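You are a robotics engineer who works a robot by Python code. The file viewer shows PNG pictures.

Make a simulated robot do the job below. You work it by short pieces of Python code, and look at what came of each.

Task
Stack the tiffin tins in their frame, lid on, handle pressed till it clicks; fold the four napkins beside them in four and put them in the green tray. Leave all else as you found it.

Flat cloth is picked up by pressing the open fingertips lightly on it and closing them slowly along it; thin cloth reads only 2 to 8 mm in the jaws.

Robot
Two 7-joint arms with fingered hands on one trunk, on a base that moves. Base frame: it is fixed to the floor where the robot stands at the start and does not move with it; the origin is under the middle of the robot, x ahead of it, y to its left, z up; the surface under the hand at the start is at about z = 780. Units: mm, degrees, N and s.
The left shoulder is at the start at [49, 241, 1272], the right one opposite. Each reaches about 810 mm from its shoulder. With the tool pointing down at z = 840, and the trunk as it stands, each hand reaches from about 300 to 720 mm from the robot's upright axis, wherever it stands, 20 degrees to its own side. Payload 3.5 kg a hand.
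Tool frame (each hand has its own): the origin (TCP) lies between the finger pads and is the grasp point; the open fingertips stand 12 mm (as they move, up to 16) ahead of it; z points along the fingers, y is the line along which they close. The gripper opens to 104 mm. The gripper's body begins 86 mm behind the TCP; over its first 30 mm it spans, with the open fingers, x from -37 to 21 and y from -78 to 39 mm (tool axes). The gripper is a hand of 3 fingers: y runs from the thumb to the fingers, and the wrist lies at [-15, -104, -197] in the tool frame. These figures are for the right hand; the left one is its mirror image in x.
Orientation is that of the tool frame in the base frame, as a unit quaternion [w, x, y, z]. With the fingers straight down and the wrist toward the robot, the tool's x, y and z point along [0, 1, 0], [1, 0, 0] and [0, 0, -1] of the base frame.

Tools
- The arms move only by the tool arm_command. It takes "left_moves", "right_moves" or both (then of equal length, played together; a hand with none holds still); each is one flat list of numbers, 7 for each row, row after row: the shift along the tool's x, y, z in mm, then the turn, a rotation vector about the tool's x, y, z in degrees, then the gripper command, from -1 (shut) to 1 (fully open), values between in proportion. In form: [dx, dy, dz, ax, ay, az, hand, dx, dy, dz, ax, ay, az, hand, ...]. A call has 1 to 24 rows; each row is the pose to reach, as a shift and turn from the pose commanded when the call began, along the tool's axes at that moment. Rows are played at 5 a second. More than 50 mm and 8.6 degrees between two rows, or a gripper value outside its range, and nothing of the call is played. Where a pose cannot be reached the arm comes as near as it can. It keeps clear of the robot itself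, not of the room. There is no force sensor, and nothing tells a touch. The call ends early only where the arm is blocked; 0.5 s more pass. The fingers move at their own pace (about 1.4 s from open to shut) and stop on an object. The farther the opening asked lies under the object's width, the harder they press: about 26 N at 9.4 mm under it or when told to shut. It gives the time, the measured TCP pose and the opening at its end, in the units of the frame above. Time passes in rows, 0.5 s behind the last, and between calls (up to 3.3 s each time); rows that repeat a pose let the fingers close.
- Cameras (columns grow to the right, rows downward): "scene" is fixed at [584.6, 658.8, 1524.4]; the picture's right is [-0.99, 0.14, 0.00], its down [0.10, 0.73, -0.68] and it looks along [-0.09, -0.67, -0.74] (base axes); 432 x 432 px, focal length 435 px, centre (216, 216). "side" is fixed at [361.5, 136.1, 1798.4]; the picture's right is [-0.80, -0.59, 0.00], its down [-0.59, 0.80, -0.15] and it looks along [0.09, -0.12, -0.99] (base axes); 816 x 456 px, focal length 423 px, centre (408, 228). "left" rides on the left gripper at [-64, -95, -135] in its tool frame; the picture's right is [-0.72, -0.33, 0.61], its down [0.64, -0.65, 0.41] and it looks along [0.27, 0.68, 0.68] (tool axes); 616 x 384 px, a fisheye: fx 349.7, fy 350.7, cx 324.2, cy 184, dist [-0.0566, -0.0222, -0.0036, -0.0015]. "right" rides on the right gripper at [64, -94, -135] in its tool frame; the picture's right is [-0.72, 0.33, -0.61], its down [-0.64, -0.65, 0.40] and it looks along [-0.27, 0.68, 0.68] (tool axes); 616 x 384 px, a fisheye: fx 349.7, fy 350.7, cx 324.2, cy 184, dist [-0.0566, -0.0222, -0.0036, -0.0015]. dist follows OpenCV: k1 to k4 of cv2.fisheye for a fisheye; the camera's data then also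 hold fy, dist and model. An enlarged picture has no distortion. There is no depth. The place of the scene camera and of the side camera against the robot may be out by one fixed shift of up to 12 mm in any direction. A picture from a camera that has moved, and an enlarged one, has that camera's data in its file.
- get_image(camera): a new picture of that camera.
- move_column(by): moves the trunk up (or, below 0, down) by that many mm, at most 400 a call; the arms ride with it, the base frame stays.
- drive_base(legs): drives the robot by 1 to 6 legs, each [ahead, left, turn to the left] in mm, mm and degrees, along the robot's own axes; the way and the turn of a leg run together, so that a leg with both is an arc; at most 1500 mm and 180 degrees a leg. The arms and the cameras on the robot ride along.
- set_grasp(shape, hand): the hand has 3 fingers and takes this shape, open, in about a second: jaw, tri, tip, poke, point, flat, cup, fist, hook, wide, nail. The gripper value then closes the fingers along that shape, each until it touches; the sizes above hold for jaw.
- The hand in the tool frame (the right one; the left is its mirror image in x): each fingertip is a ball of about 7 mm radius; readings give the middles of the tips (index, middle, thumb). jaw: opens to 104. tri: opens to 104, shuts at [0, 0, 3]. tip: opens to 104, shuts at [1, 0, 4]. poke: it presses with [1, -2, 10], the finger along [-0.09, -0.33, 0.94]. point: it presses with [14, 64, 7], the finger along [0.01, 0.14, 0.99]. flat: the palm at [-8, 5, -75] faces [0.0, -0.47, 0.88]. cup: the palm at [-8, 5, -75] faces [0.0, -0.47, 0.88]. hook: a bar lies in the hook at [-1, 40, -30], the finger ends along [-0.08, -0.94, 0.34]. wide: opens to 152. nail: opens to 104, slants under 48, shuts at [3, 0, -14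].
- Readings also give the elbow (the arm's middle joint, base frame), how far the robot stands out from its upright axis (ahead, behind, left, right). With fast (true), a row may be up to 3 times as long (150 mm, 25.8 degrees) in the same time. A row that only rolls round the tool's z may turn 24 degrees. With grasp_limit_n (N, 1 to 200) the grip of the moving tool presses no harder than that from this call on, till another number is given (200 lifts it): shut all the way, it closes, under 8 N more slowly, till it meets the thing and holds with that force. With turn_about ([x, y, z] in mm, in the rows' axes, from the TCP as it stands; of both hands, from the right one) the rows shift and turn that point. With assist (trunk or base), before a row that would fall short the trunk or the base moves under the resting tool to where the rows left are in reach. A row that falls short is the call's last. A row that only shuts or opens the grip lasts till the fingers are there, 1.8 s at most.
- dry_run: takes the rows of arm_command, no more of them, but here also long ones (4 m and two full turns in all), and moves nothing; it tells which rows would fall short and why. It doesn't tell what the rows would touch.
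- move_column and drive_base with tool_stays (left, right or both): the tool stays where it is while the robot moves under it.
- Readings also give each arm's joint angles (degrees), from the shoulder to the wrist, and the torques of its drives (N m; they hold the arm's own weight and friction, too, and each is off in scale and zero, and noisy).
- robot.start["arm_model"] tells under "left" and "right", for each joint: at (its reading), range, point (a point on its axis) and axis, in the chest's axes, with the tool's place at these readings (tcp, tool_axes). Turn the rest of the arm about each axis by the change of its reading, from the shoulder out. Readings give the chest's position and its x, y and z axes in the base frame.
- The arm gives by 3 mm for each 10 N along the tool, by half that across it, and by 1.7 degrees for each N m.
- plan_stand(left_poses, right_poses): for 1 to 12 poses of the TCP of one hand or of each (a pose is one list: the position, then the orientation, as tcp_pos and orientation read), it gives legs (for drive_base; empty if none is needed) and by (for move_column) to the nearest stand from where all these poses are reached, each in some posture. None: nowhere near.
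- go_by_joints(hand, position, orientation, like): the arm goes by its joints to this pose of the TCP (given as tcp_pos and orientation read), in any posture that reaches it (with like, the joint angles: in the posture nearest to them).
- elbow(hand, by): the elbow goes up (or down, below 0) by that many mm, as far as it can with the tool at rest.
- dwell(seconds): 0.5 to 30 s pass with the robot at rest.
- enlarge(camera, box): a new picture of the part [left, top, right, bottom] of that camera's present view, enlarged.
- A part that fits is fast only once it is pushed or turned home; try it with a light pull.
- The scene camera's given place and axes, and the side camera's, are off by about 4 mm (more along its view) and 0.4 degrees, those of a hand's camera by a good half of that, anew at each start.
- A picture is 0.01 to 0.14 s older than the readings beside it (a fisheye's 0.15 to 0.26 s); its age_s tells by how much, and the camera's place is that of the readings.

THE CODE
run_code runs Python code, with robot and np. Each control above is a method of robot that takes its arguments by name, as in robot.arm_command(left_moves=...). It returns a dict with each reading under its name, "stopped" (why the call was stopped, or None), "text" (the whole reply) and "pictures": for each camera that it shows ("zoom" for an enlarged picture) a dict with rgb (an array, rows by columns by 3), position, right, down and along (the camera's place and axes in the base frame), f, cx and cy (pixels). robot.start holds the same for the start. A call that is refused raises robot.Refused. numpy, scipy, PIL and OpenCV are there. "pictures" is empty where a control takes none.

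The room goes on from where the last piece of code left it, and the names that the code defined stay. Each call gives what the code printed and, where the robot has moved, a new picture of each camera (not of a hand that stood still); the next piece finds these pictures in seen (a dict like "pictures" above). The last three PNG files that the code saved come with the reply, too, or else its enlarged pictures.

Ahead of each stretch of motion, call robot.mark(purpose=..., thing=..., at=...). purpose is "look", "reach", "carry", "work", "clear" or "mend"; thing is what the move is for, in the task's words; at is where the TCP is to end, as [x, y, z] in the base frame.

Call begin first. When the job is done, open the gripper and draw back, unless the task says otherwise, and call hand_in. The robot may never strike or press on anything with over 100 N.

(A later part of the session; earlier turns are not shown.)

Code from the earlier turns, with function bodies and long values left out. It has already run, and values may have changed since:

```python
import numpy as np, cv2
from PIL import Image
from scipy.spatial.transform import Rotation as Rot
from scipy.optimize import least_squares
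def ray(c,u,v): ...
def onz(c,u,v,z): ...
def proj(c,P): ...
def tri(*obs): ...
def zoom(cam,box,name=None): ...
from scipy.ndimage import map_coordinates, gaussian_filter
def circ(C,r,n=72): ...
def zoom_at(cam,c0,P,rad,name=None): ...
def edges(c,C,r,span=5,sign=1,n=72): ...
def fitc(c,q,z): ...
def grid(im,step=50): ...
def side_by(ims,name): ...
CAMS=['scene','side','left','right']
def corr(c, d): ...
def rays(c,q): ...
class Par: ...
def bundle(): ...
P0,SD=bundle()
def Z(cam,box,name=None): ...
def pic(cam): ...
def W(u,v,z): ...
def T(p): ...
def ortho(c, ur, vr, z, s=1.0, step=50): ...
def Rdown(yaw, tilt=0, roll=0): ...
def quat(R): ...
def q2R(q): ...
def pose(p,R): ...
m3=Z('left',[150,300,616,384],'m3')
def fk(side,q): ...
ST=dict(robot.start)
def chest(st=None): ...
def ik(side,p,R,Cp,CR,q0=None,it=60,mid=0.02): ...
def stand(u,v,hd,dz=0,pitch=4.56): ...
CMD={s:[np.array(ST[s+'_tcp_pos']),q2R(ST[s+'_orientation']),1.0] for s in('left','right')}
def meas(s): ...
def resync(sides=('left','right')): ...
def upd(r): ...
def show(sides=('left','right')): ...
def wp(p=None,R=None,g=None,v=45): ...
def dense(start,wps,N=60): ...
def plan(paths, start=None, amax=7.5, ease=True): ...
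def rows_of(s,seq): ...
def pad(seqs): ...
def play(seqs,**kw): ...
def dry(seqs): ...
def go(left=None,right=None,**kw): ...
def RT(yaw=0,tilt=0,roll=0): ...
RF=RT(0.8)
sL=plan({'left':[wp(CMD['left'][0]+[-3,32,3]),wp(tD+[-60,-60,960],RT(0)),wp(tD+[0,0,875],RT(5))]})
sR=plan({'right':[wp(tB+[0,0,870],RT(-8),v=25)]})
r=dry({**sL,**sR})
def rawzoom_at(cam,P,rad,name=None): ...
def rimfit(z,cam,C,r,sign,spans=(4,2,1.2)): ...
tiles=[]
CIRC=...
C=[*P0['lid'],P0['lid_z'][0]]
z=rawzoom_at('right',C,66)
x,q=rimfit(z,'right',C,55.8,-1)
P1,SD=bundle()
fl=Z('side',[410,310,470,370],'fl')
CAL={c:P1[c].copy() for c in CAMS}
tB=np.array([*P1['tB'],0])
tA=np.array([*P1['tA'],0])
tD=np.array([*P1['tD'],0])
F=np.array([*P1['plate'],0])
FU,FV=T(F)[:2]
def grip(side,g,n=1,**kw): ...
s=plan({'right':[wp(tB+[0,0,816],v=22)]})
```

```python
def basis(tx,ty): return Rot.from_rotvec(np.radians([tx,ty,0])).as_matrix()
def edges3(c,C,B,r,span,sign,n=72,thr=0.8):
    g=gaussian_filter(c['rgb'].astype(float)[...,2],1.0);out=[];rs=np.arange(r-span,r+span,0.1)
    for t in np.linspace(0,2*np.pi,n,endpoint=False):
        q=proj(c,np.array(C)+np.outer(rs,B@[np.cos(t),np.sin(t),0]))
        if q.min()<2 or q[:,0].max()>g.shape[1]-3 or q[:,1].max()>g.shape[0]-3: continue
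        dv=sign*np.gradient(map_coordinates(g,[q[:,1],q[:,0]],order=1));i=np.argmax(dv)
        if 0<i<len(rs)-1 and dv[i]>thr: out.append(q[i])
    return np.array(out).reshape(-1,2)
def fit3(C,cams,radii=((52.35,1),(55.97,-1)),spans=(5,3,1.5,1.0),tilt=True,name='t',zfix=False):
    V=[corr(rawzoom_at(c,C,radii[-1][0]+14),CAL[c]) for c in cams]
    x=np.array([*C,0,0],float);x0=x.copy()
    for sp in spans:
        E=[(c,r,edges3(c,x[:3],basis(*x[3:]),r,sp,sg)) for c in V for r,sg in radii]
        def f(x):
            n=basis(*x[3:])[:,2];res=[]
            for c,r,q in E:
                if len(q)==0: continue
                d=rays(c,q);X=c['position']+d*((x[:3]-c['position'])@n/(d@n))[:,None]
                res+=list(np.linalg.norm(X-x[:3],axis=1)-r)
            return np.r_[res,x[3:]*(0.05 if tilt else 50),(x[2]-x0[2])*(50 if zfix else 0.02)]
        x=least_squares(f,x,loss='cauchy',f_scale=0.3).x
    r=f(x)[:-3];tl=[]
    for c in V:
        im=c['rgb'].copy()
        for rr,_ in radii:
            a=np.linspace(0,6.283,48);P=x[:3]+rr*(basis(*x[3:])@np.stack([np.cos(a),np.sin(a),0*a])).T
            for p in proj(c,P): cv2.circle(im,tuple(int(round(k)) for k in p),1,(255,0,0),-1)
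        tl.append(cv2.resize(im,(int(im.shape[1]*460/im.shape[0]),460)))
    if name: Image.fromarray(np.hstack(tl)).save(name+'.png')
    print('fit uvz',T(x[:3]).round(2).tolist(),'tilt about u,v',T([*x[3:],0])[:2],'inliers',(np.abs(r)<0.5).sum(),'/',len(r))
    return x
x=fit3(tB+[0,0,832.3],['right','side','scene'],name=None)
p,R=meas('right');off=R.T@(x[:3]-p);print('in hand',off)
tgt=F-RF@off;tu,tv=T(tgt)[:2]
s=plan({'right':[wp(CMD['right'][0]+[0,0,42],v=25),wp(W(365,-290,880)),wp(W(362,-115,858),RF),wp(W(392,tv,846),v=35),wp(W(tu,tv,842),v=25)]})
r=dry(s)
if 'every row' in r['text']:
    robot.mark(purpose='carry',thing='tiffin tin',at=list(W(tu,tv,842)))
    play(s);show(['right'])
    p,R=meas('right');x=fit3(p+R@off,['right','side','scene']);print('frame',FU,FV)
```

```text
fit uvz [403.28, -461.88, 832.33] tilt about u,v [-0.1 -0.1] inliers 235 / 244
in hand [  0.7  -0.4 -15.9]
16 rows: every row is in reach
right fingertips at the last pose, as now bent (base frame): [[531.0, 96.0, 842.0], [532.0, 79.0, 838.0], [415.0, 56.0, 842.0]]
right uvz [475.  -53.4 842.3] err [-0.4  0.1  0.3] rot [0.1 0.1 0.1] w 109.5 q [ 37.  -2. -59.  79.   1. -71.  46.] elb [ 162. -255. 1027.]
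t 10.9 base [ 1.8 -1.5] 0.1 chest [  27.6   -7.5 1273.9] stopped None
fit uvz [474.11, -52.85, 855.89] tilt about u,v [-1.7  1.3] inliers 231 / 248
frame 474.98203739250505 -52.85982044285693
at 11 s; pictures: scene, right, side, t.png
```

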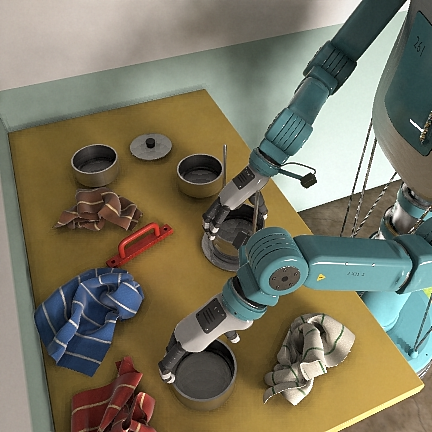

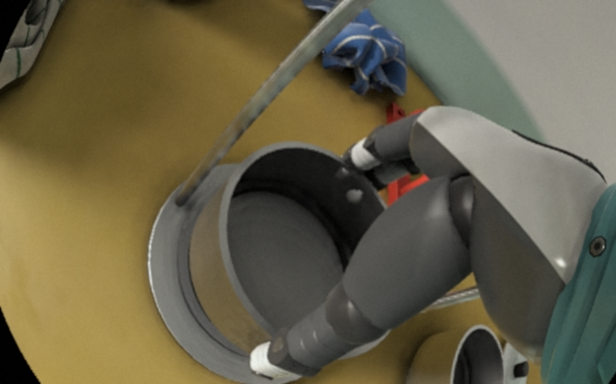

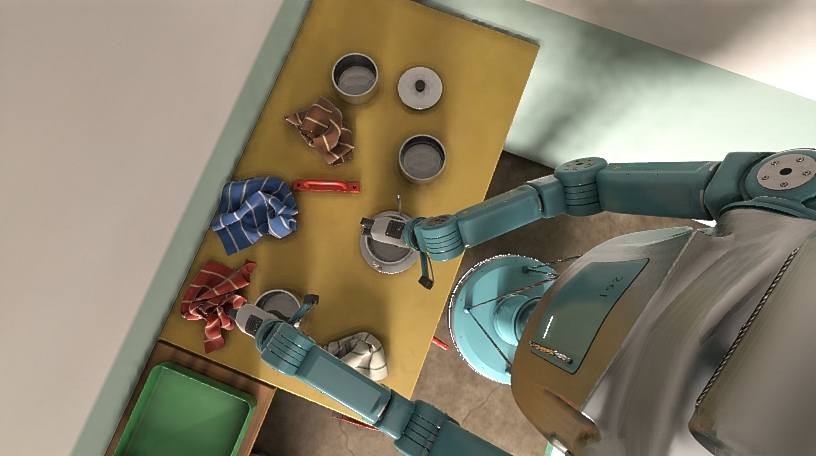

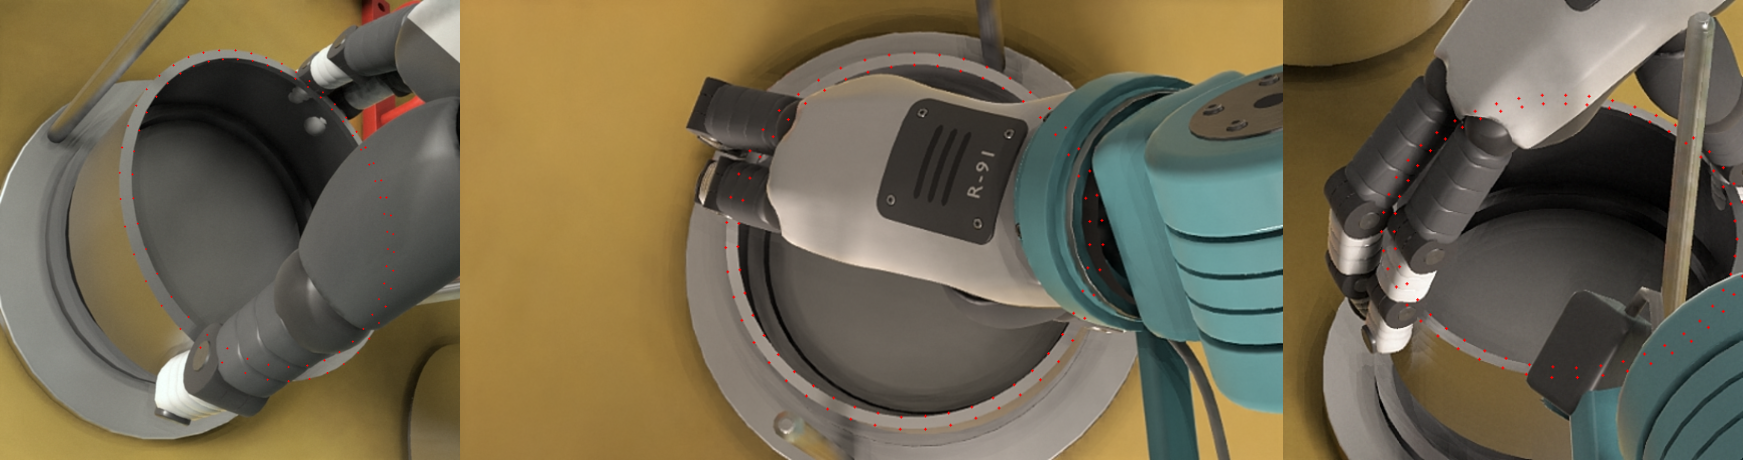

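```python
def place_pose(side,x,target):
    # commanded pose that puts the held thing (centre x[:3], tilt x[3:]) level at target
    p,R,_=CMD[side];B=basis(*x[3:]).T
    return np.array(target)-B@(x[:3]-p),B@R
p1,R1=place_pose('right',x,F+[0,0,838.0])
robot.mark(purpose='carry',thing='tiffin tin',at=list(p1))
go(right=[wp(p1+[0,0,10],R1,v=8),wp(p1,R1,v=6)]);show(['right'])
x=fit3(F+[0,0,838.5],['right','side','scene'])
```

```text
right uvz [476.3 -52.8 824.7] err [-0.3  0.3  0.6] rot [0.2 0.  0.1] w 109.9 q [ 35.  -2. -59.  77.  -0. -66.  47.] elb [ 154. -256. 1022.]
t 12.0 base [ 1.8 -1.5] 0.1 chest [  27.7   -7.5 1273.9] stopped None
fit uvz [474.86, -52.68, 838.57] tilt about u,v [ 0.5 -0. ] inliers 214 / 247
at 12 s; pictures: scene, right, side, t.png
```

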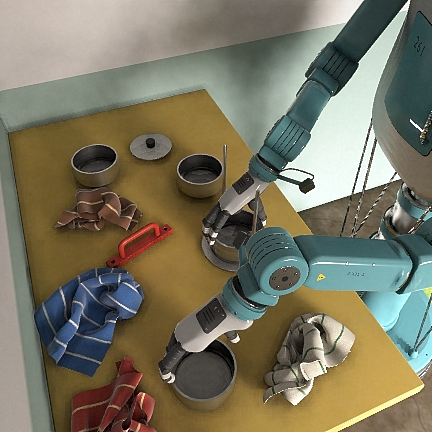

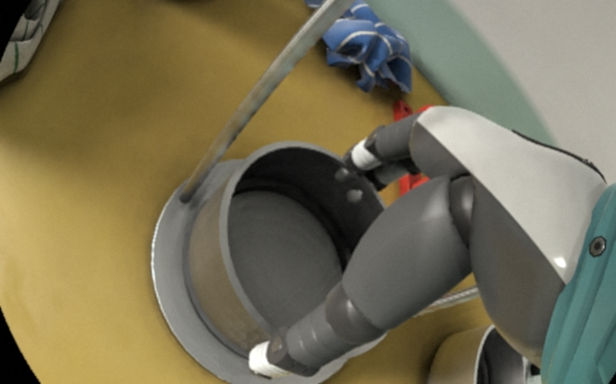

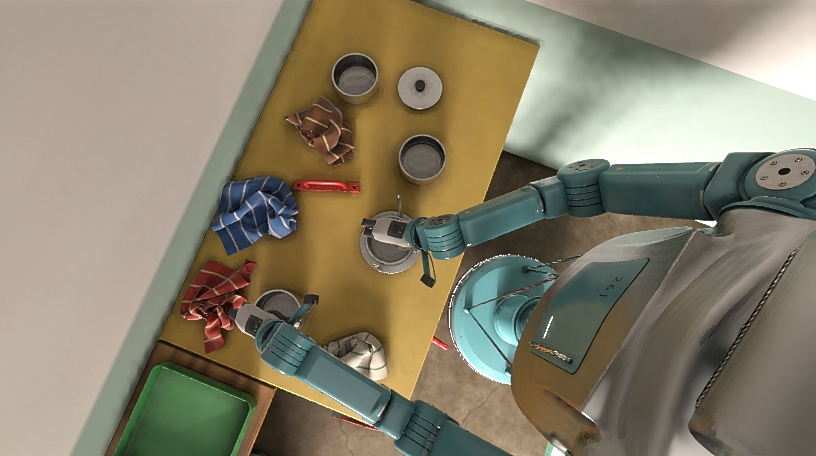

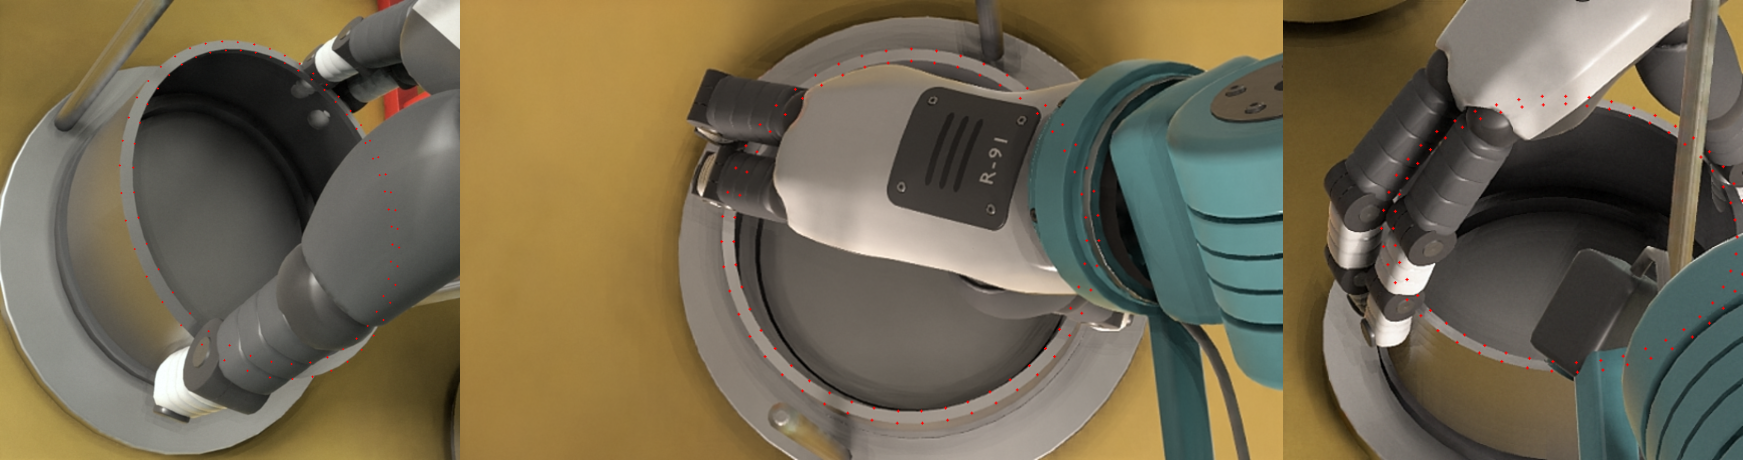

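```python
robot.mark(purpose='clear',thing='tiffin tin',at=list(W(365,-70,866)))
grip('right',0.9)
Au,Av=T(tA)[:2]
s=plan({'right':[wp(W(FU,FV,856),RF,v=22),wp(W(375,FV-3,868)),wp(W(358,-110,870)),wp(W(390,-215,868)),wp(W(Au,Av,858),RT(-3)),wp(W(Au,Av,814),v=22)]})
r=dry(s)
if 'every row' in r['text']:
    robot.mark(purpose='reach',thing='second tiffin tin',at=list(W(Au,Av,814)))
    s['right'].append((s['right'][-1][0],s['right'][-1][1],-1.0))
    play(s,grasp_limit_n=18);show(['right']);print(ST['right_fingertips'])
    x1=fit3(F+[0,0,838.3],['side','scene'],name='t1')
    x=fit3(tA+[0,0,832.3],['right','side','scene'],name=None)
```

```text
13 rows: every row is in reach
right fingertips at the last pose, as now bent (base frame): [[604.0, -106.0, 825.0], [607.0, -124.0, 824.0], [449.0, -146.0, 825.0]]
right uvz [ 475.3 -262.7  814.7] err [-0.2 -0.2  0.7] rot [ 0.1 -0.1 -0. ] w 112.5 q [ 36.  24. -51.  85.  17. -58.  37.] elb [ 115. -385. 1038.]
t 18.7 base [ 1.8 -1.5] 0.1 chest [  27.5   -7.5 1273.7] stopped None
[[6.1, 61.4, 0.9], [-10.7, 58.3, 4.2], [0.8, -59.7, 0.4]]
fit uvz [474.4, -52.54, 838.24] tilt about u,v [-0.  0.] inliers 244 / 246
fit uvz [474.54, -261.79, 832.44] tilt about u,v [0.1 0.1] inliers 237 / 247
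at 19 s; pictures: scene, right, side, t1.png
```

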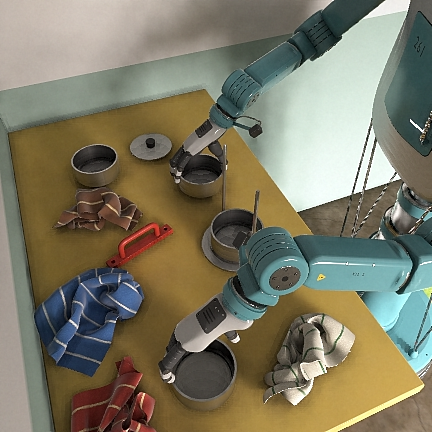

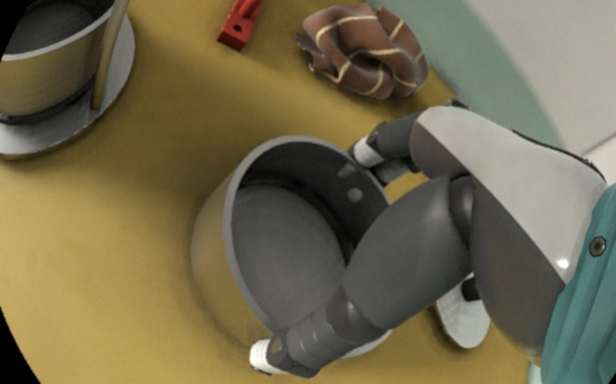

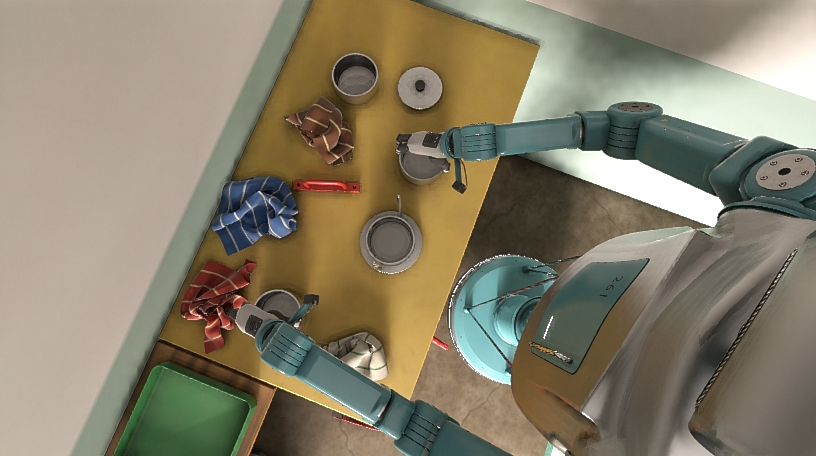

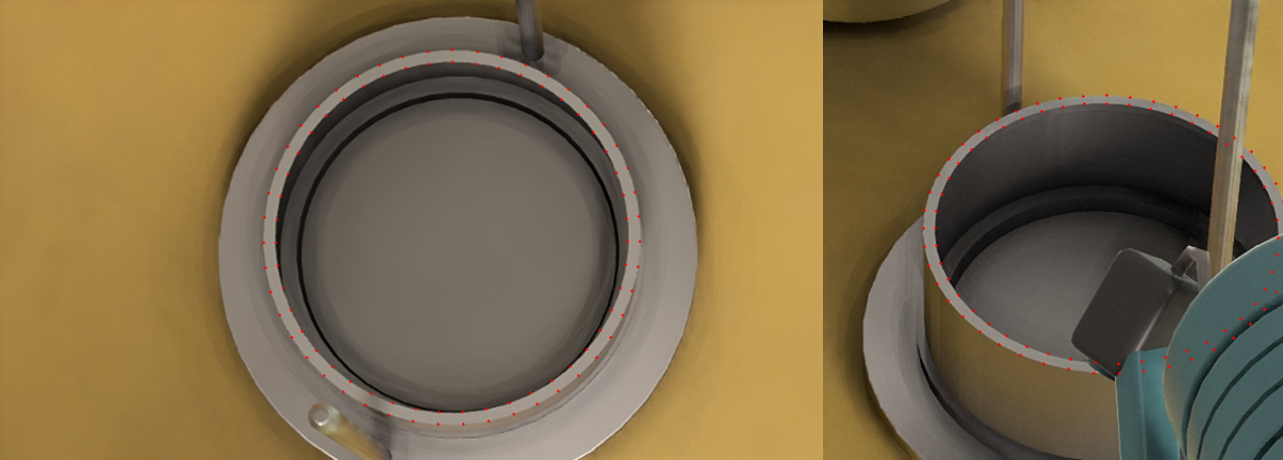

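```python
p,R=meas('right');off=R.T@(x[:3]-p);print('in hand',off)
tgt=x1[:3]-RF@off;tu,tv=T(tgt)[:2]
s=plan({'right':[wp(CMD['right'][0]+[0,0,22],v=22),wp(W(400,-225,880)),wp(W(364,-125,893),RF),wp(W(392,tv,891),v=35),wp(W(tu,tv,886),v=25)]})
r=dry(s)
if 'every row' in r['text']:
    robot.mark(purpose='carry',thing='second tiffin tin',at=list(W(tu,tv,886)))
    play(s);show(['right'])
    p,R=meas('right');x=fit3(p+R@off-[0,0,2],['right','side','scene'])
```

```text
in hand [  0.9  -0.8 -17.7]
13 rows: every row is in reach
right fingertips at the last pose, as now bent (base frame): [[529.0, 96.0, 886.0], [532.0, 79.0, 882.0], [414.0, 57.0, 886.0]]
right uvz [474.8 -52.9 886.2] err [-0.4  0.5  0.2] rot [-0.1  0.2  0.1] w 112.1 q [ 41.  -1. -60.  86.   5. -79.  47.] elb [ 176. -265. 1039.]
t 21.7 base [ 1.8 -1.5] 0.1 chest [  27.8   -7.5 1273.9] stopped None
fit uvz [474.03, -52.32, 903.56] tilt about u,v [-1.1  0.4] inliers 252 / 264
at 22 s; pictures: scene, right, side, t.png
```

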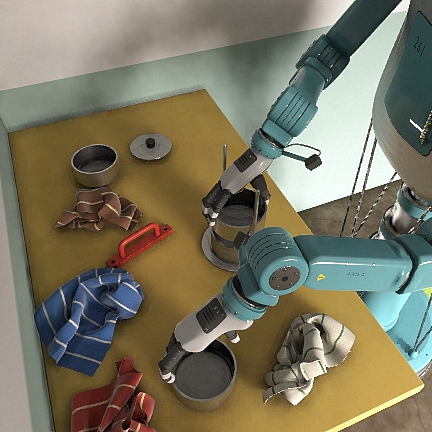

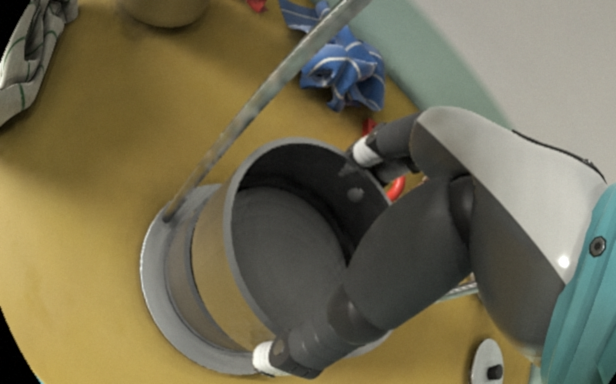

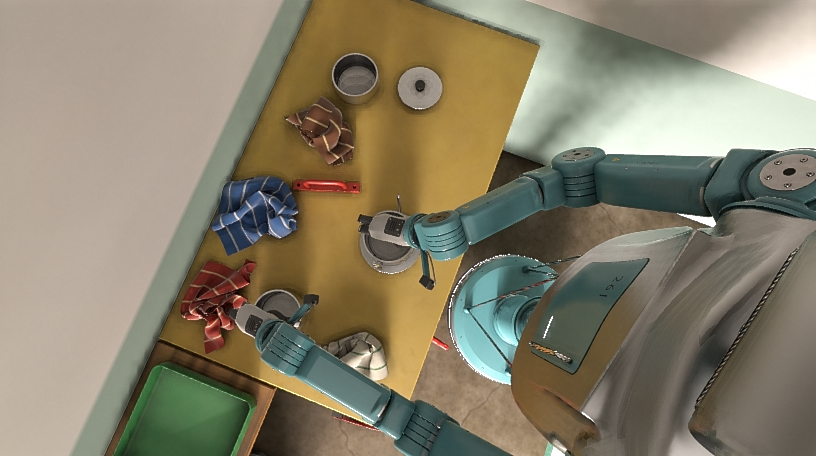

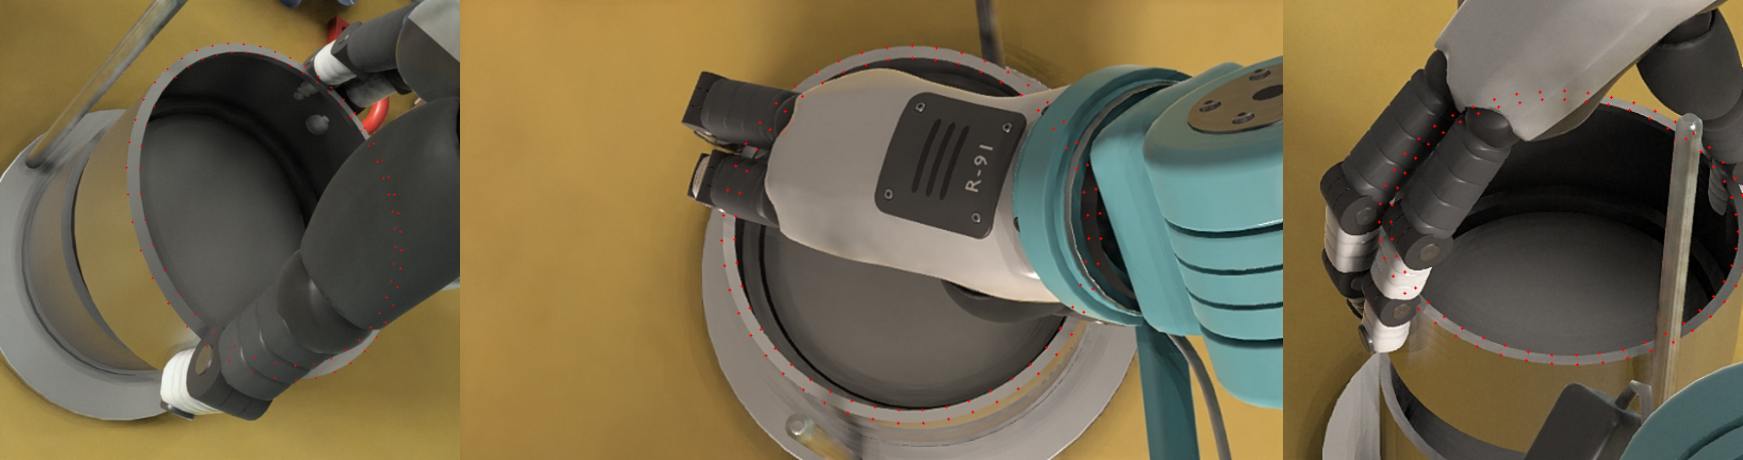

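```python
p1,R1=place_pose('right',x,[x1[0],x1[1],882.3])
robot.mark(purpose='carry',thing='second tiffin tin',at=list(p1))
go(right=[wp(p1+[0,0,10],R1,v=10),wp(p1,R1,v=6)]);show(['right'])
x=fit3([x1[0],x1[1],883],['right','side','scene'])
```

```text
right uvz [475.5 -53.4 864.7] err [-0.2 -0.  -0. ] rot [-0.3  0.1  0.1] w 112.5 q [ 40.  -1. -61.  83.   4. -74.  47.] elb [ 169. -266. 1033.]
t 22.7 base [ 1.8 -1.5] 0.1 chest [  27.7   -7.4 1273.9] stopped None
fit uvz [474.66, -53.38, 881.76] tilt about u,v [ 1.2 -0.4] inliers 230 / 275
at 23 s; pictures: scene, right, side, t.png
```

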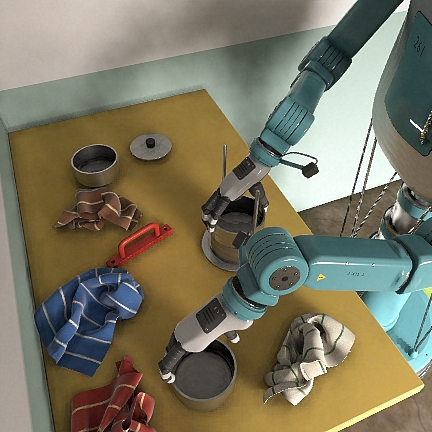

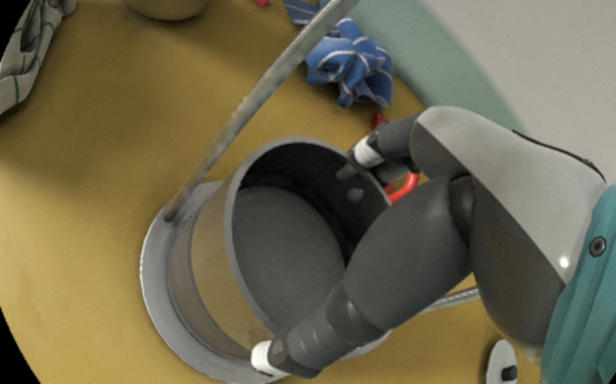

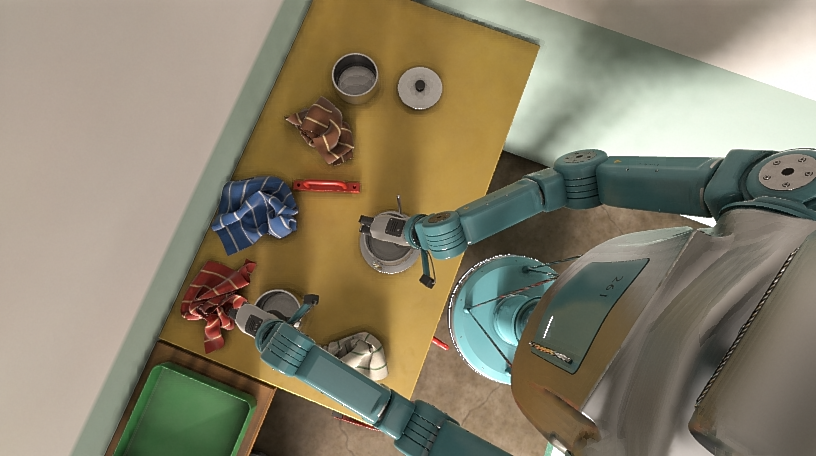

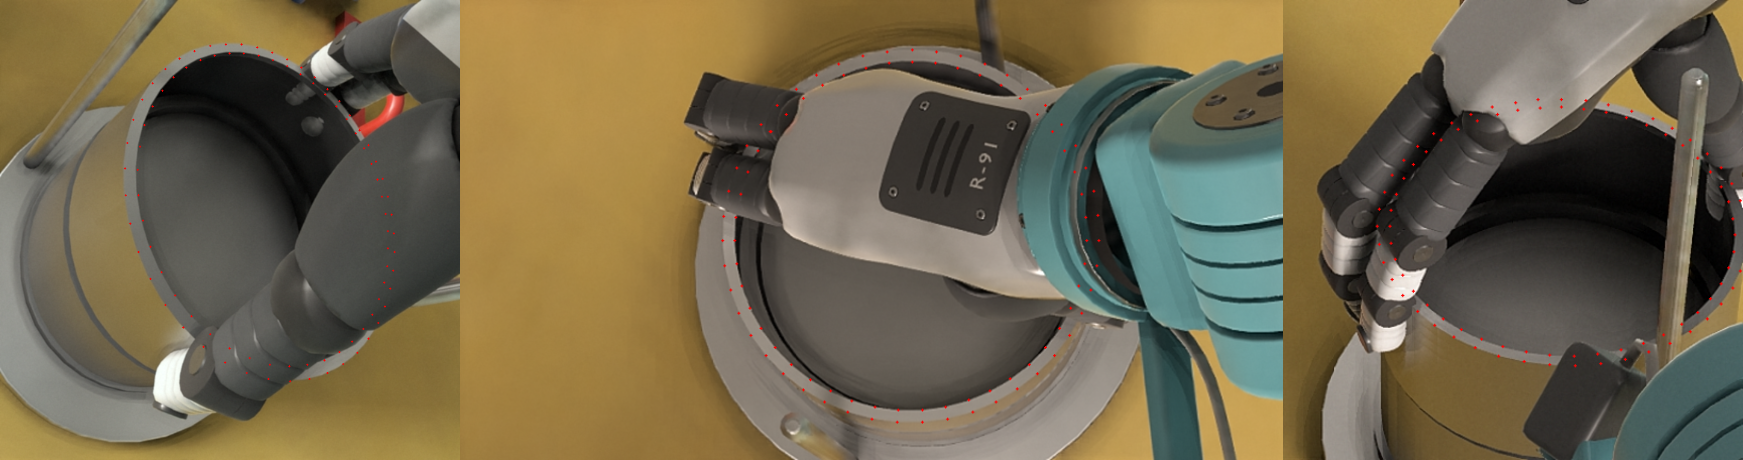

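```python
robot.mark(purpose='clear',thing='second tiffin tin',at=list(W(430,-310,915)))
grip('right',0.9)
upd(robot.set_grasp(shape='wide',hand='left'))
sR=plan({'right':[wp(W(FU,FV,898),RF,v=22),wp(W(375,FV-3,910)),wp(W(358,-115,912)),wp(W(385,-230,915)),wp(W(440,-310,915),RT(-5))]})
sL=plan({'left':[wp(tD+[0,0,814],v=15)]})
r=dry({**sR,**sL})
if 'every row' in r['text']:
    robot.mark(purpose='reach',thing='third tiffin tin',at=list(tD+[0,0,814]))
    play({**sR,**sL});grip('left',-1,grasp_limit_n=18);show();print(ST['left_fingertips'])
    x2=fit3(F+[0,0,881],['side','scene'],name='t1')
    x=fit3(tD+[0,0,832.3],['left','side','scene'],name=None)
```

```text
11 rows: every row is in reach
left fingertips at the last pose, as now bent (base frame): [[656.0, 382.0, 828.0], [650.0, 398.0, 826.0], [499.0, 330.0, 828.0]]
right fingertips at the last pose, as now bent (base frame): [[583.0, -164.0, 926.0], [586.0, -181.0, 925.0], [428.0, -197.0, 926.0]]
left uvz [650.8 195.5 813.6] err [ 0.   0.1 -0.4] rot [ 0.2 -0.  -0.1] w 113.5 q [ 29.  14.  -1.  70.   2. -59.  19.] elb [ 270.  251. 1017.]
right uvz [ 440.  -310.   915.5] err [ 0.  -0.   0.5] rot [0.1 0.1 0. ] w 144.7 q [ 36.  36. -43. 107.  26. -74.  36.] elb [  89. -440. 1065.]
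t 29.8 base [ 1.8 -1.5] 0.1 chest [  27.7   -7.5 1273.6] stopped None
[[-5.6, 65.1, -1.7], [11.4, 59.1, 3.6], [0.0, -68.0, -3.3]]
fit uvz [474.39, -53.05, 881.21] tilt about u,v [-0.1  0. ] inliers 266 / 269
fit uvz [647.55, 195.24, 832.43] tilt about u,v [-0.2 -0. ] inliers 237 / 243
at 30 s; pictures: scene, right, left, side, t1.png
```

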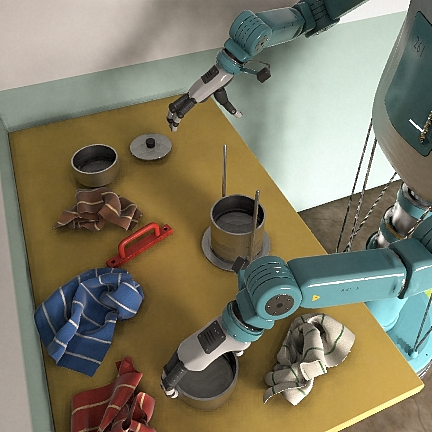

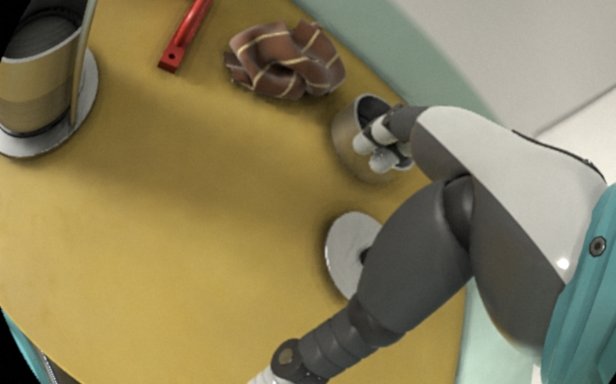

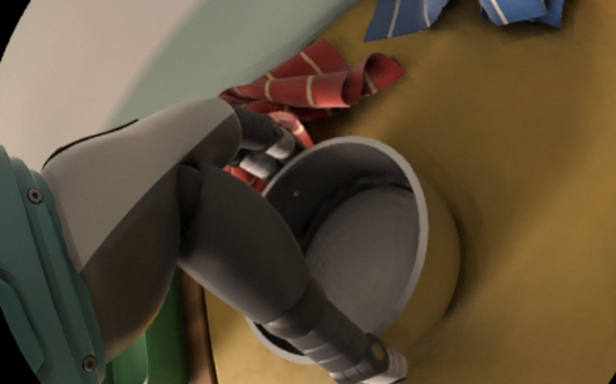

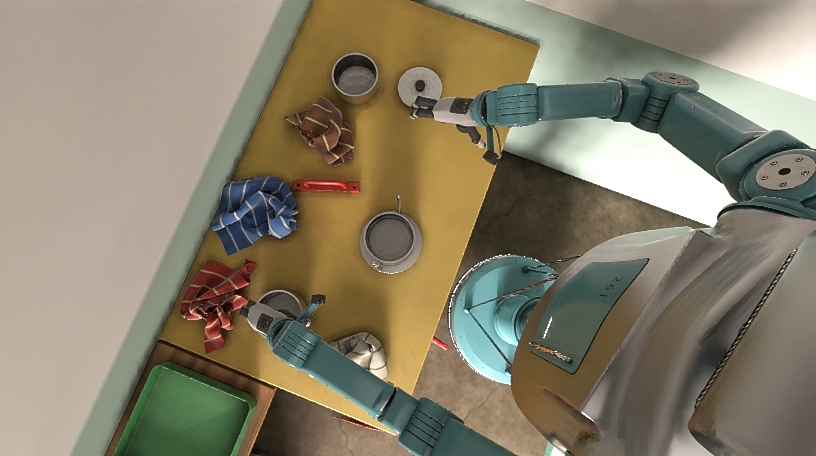

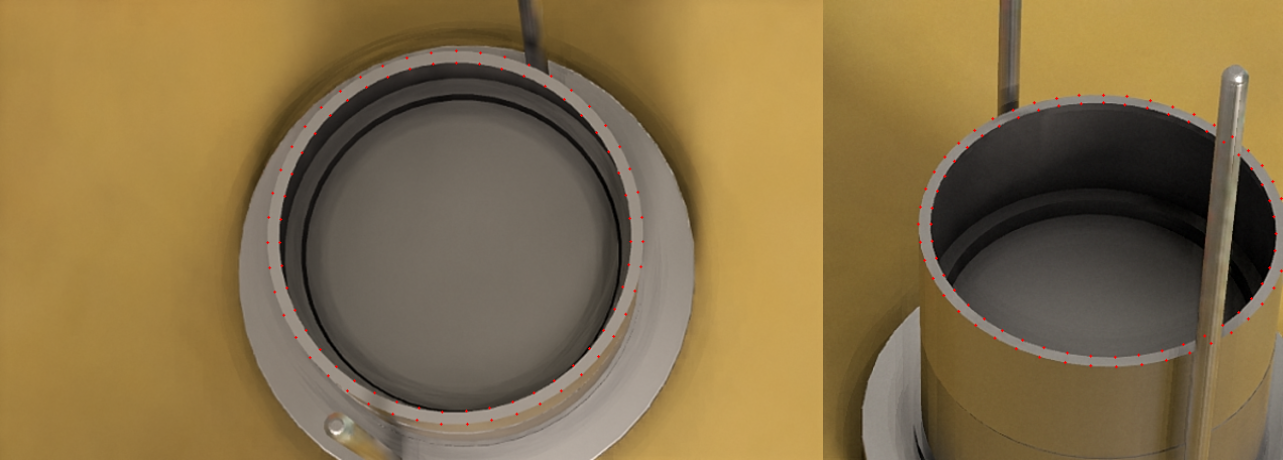

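```python
r=robot.get_image(camera='left');print(r['text'][:600])
z=Z('left',[220,100,470,384],'g1');z=Z('scene',[150,310,260,420],'g2')
```

```text
taken
at 30 s; pictures: g1.png, g2.png
```

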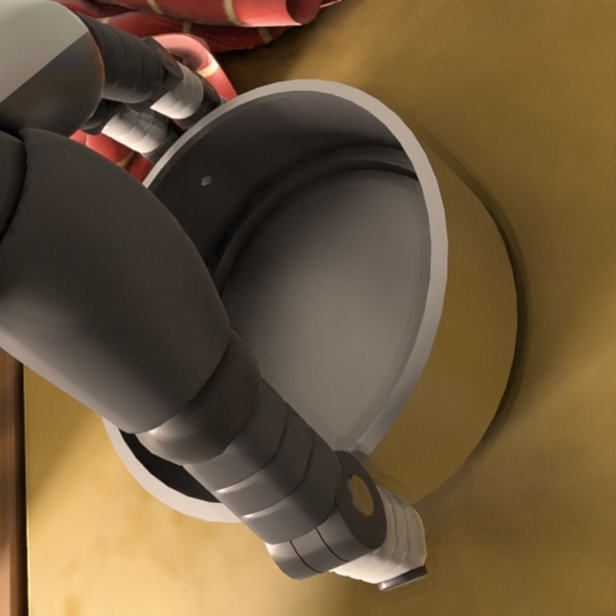

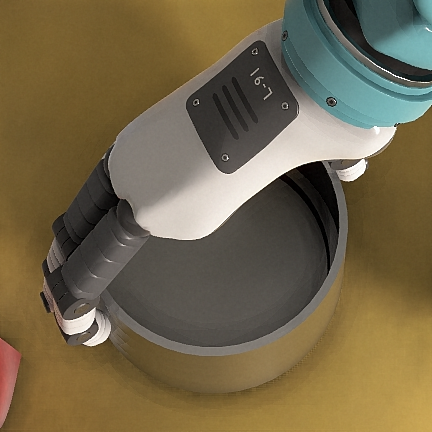

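```python
p,R=meas('left');off=R.T@(x[:3]-p);print('in hand',off)
robot.mark(purpose='carry',thing='third tiffin tin',at=list(F+[0,0,930]))
go(left=[wp(CMD['left'][0]+[0,0,25],v=14)]);show(['left']);print(ST['left_fingertips'])
p,R=meas('left');x=fit3(p+R@off,['left','side','scene']);print('in hand',R.T@(x[:3]-p))
```

```text
in hand [  0.1  -3.3 -18.8]
left uvz [650.1 195.6 838.6] err [-0.7  0.2 -0.4] rot [ 0.   0.  -0.1] w 111.3 q [ 29.  15.  -1.  75.   2. -64.  19.] elb [ 270.  254. 1017.]
t 30.7 base [ 1.8 -1.5] 0.1 chest [  27.8   -7.5 1273.6] stopped None
[[-6.5, 61.8, 0.3], [11.4, 59.1, 3.6], [0.6, -61.0, 0.8]]
fit uvz [649.47, 195.49, 856.5] tilt about u,v [0.5 0.1] inliers 236 / 248
in hand [ -0.   -0.7 -17.9]
at 31 s; pictures: scene, left, side, t.png
```

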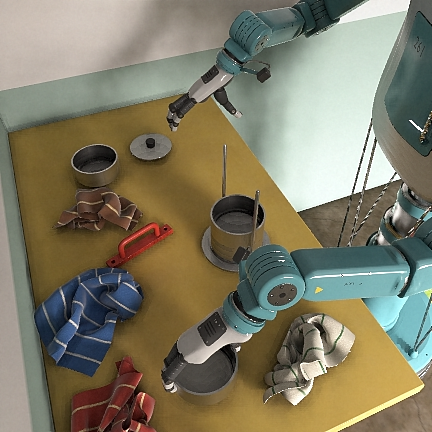

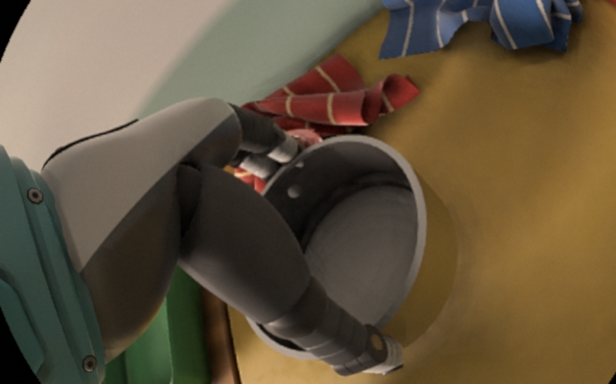

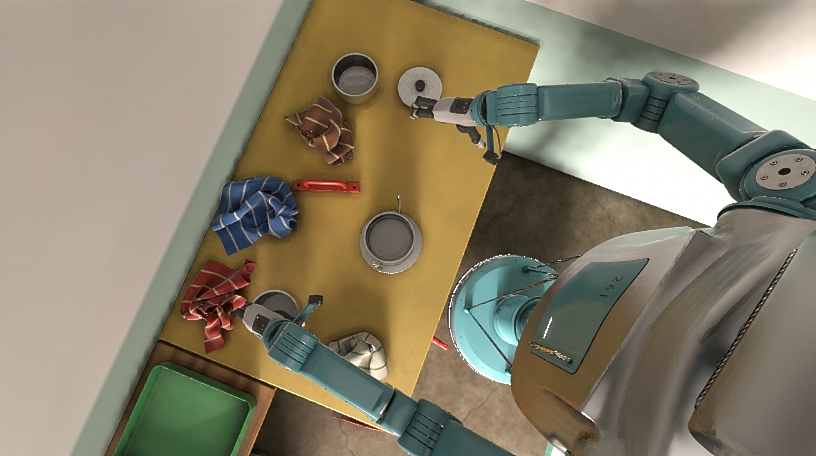

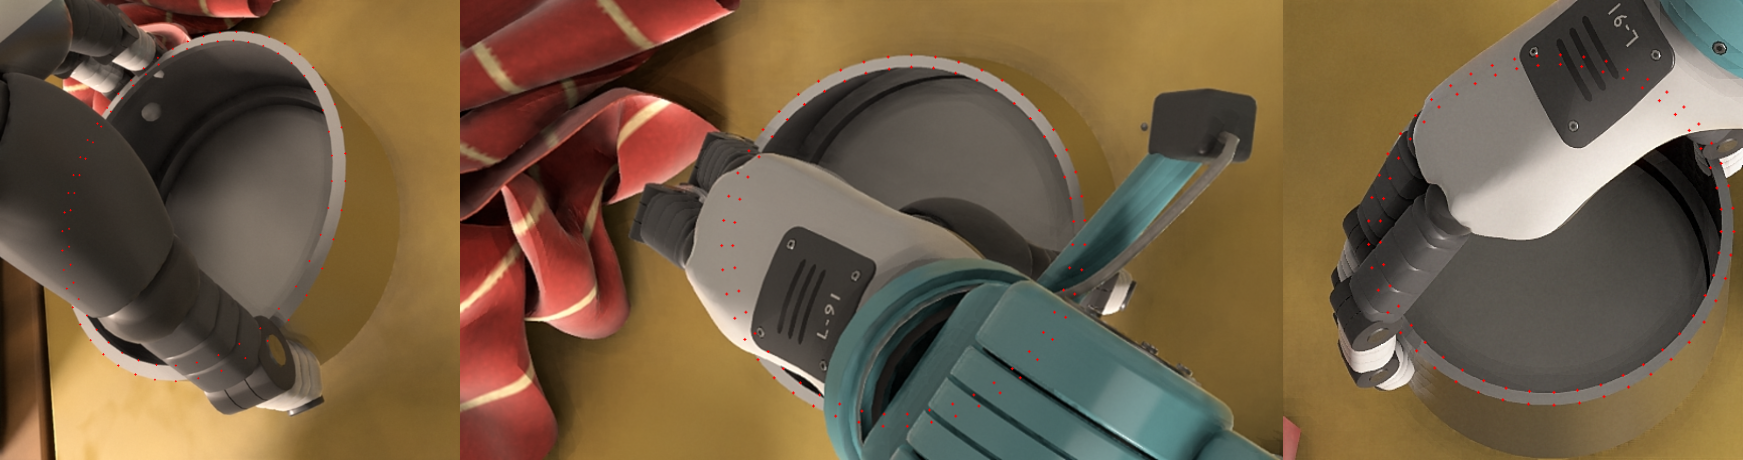

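```python
p,R=meas('left');off=R.T@(x[:3]-p)
tgt=x2[:3]-RF@off;tu,tv=T(tgt)[:2]
s=plan({'left':[wp(W(600,185,895)),wp(W(425,120,930)),wp(W(364,18,936),RF),wp(W(392,tv,934),v=35),wp(W(tu,tv,929),v=25)]})
r=dry(s)
if 'every row' in r['text']:
    robot.mark(purpose='carry',thing='third tiffin tin',at=list(W(tu,tv,929)))
    play(s);show(['left'])
    p,R=meas('left');x=fit3(p+R@off-[0,0,1],['left','side','scene'])
```

```text
16 rows: every row is in reach
left fingertips at the last pose, as now bent (base frame): [[534.0, 85.0, 929.0], [526.0, 100.0, 925.0], [414.0, 57.0, 929.0]]
left uvz [475.1 -53.2 929.4] err [ 0.  -0.2  0.4] rot [-0.1  0.3  0.1] w 99.5 q [  25.   -1.  -35.  106.  -18. -100.   46.] elb [228. 164. 999.]
t 34.4 base [ 1.8 -1.5] 0.1 chest [  27.7   -7.5 1273.5] stopped None
fit uvz [477.09, -53.85, 945.06] tilt about u,v [3.8 0.8] inliers 243 / 259
at 34 s; pictures: scene, left, side, t.png
```

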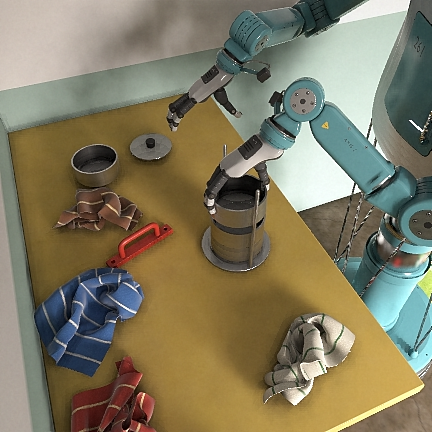

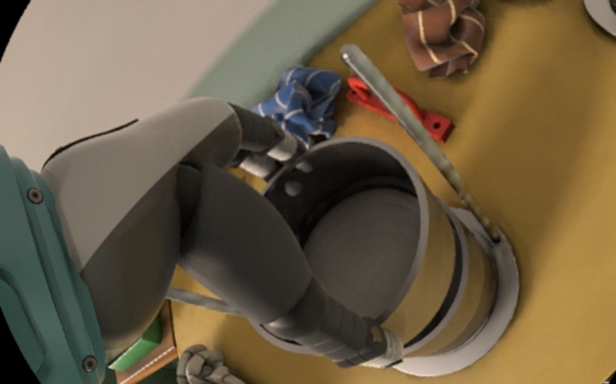

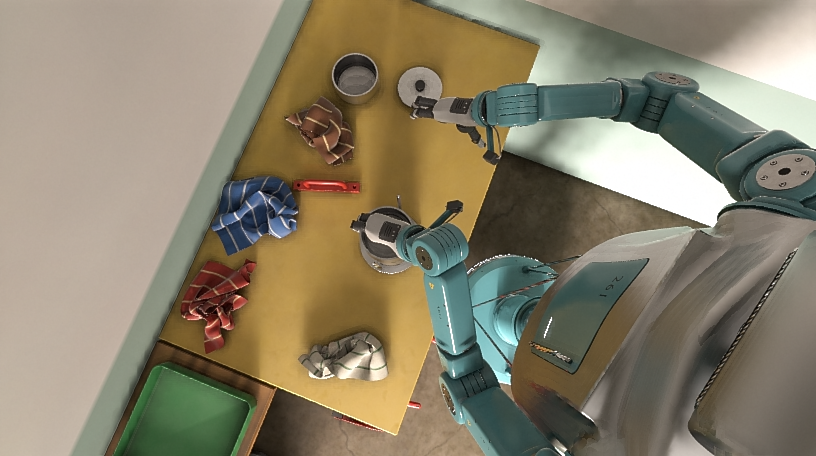

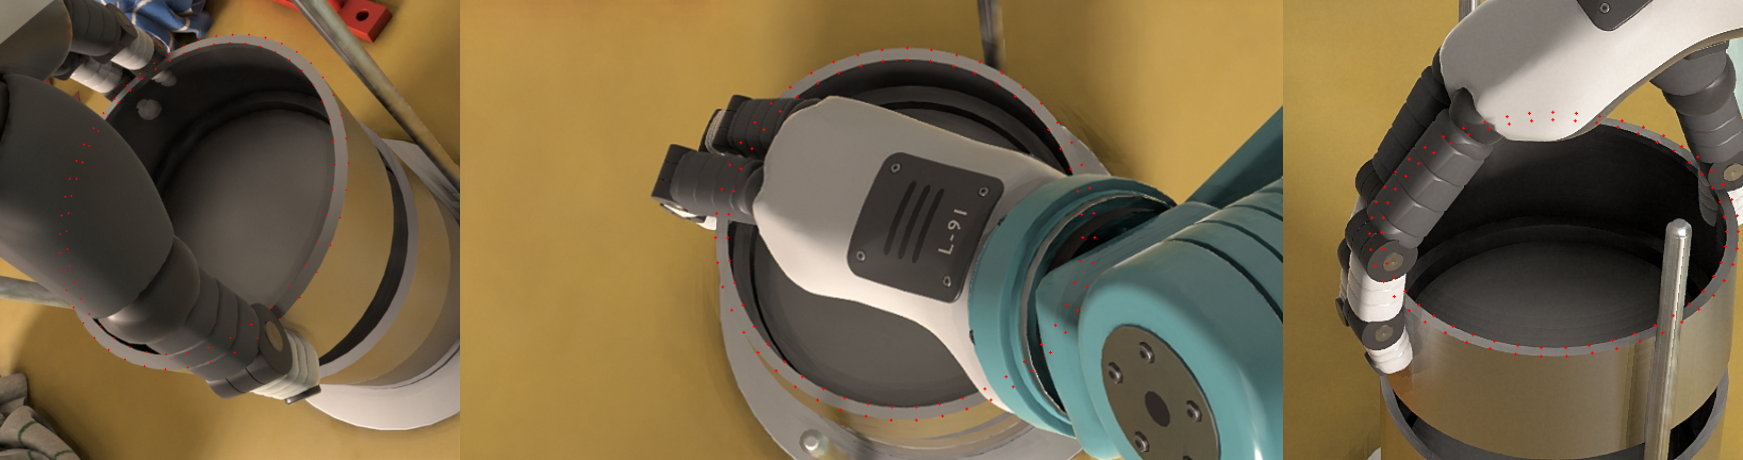

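```python
print(ST['left_fingertips'])
p1,R1=place_pose('left',x,[x2[0],x2[1],935.5])
robot.mark(purpose='carry',thing='third tiffin tin',at=list(p1))
go(left=[wp(p1,R1,v=6)]);show(['left']);print(ST['left_fingertips'])
x=fit3([x2[0],x2[1],935.5],['left','side','scene'])
```

```text
[[-5.5, 63.0, 0.4], [11.1, 61.8, 3.9], [-0.9, -58.2, 1.5]]
left uvz [472.4 -52.9 919.6] err [-0.2  0.4  0.2] rot [-0.1 -0.1  0.1] w 100.4 q [ 23.   2. -36. 108. -15. -95.  50.] elb [222. 182. 993.]
t 35.2 base [ 1.8 -1.5] 0.1 chest [  27.7   -7.4 1273.9] stopped None
[[-5.5, 63.0, 0.4], [11.1, 61.8, 3.9], [-0.8, -60.2, 0.5]]
fit uvz [474.24, -52.61, 934.81] tilt about u,v [-0.1 -0.8] inliers 246 / 260
at 35 s; pictures: scene, left, side, t.png
```

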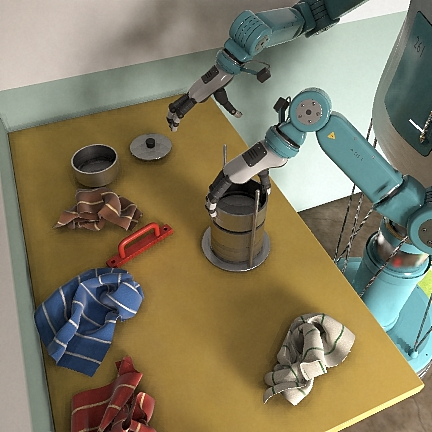

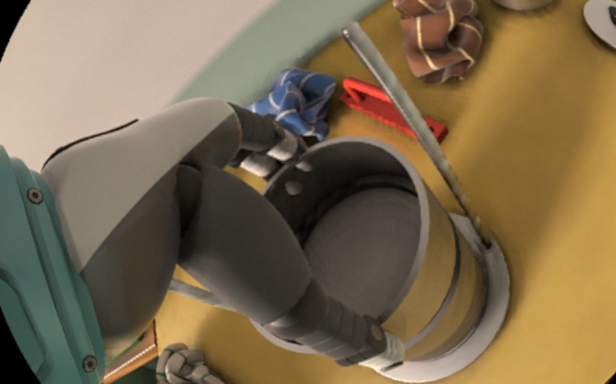

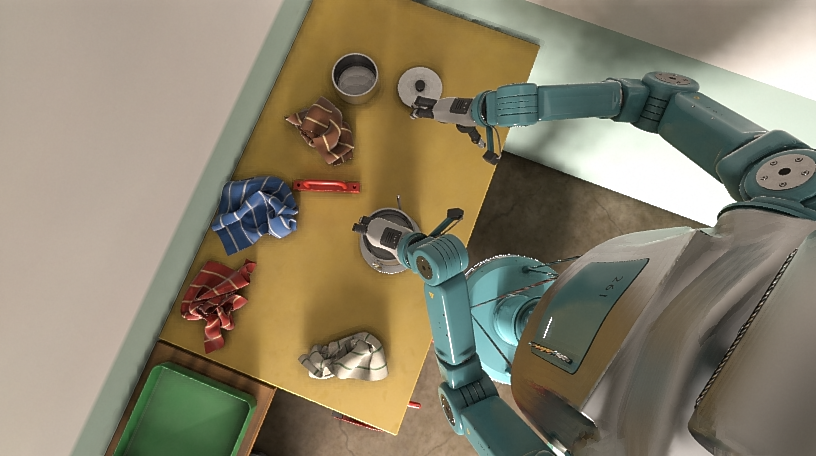

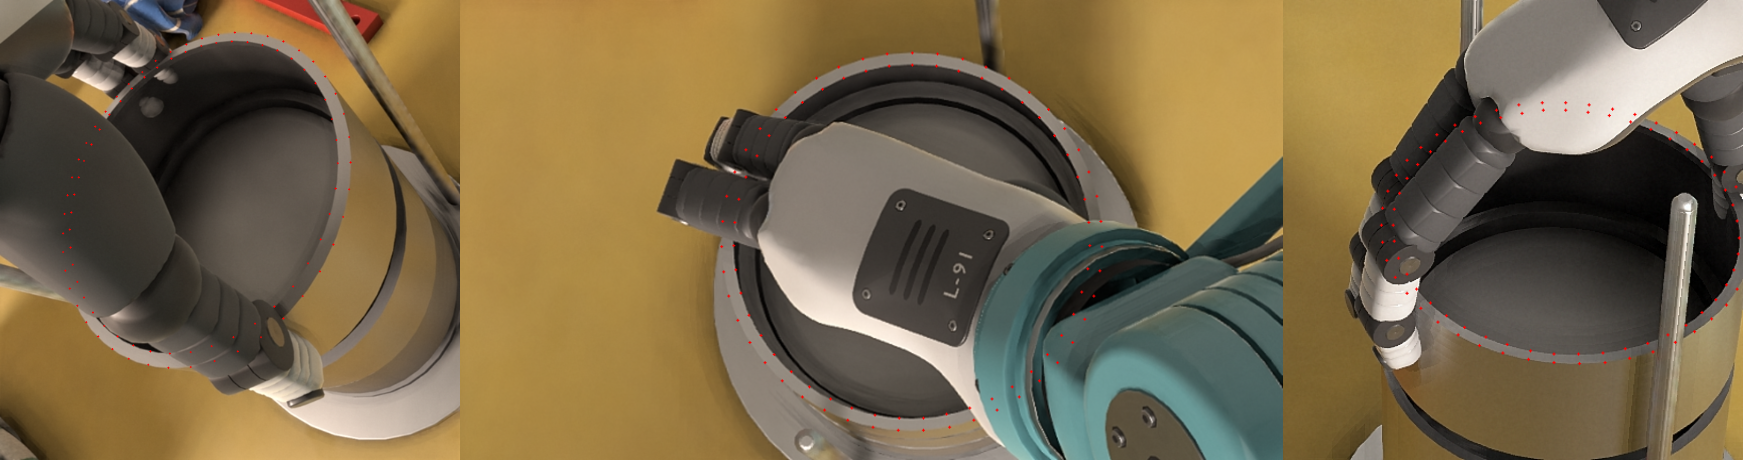

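```python
p1=CMD['left'][0]+W(-0.3,-0.3,-10.6)
robot.mark(purpose='carry',thing='third tiffin tin',at=list(p1))
go(left=[wp(p1,v=6)]);show(['left'])
x=fit3([x2[0],x2[1],924.3],['left','side','scene'])
```

```text
left uvz [472.7 -54.2 909.5] err [ 0.4 -0.7  0.7] rot [-0.1  0.   0.1] w 100.4 q [ 24.   4. -39. 107. -13. -94.  54.] elb [230. 193. 996.]
t 36.0 base [ 1.8 -1.5] 0.1 chest [  27.5   -7.5 1274.1] stopped None
fit uvz [474.51, -53.97, 924.82] tilt about u,v [-0.  -0.5] inliers 250 / 268
at 36 s; pictures: scene, left, side, t.png
```

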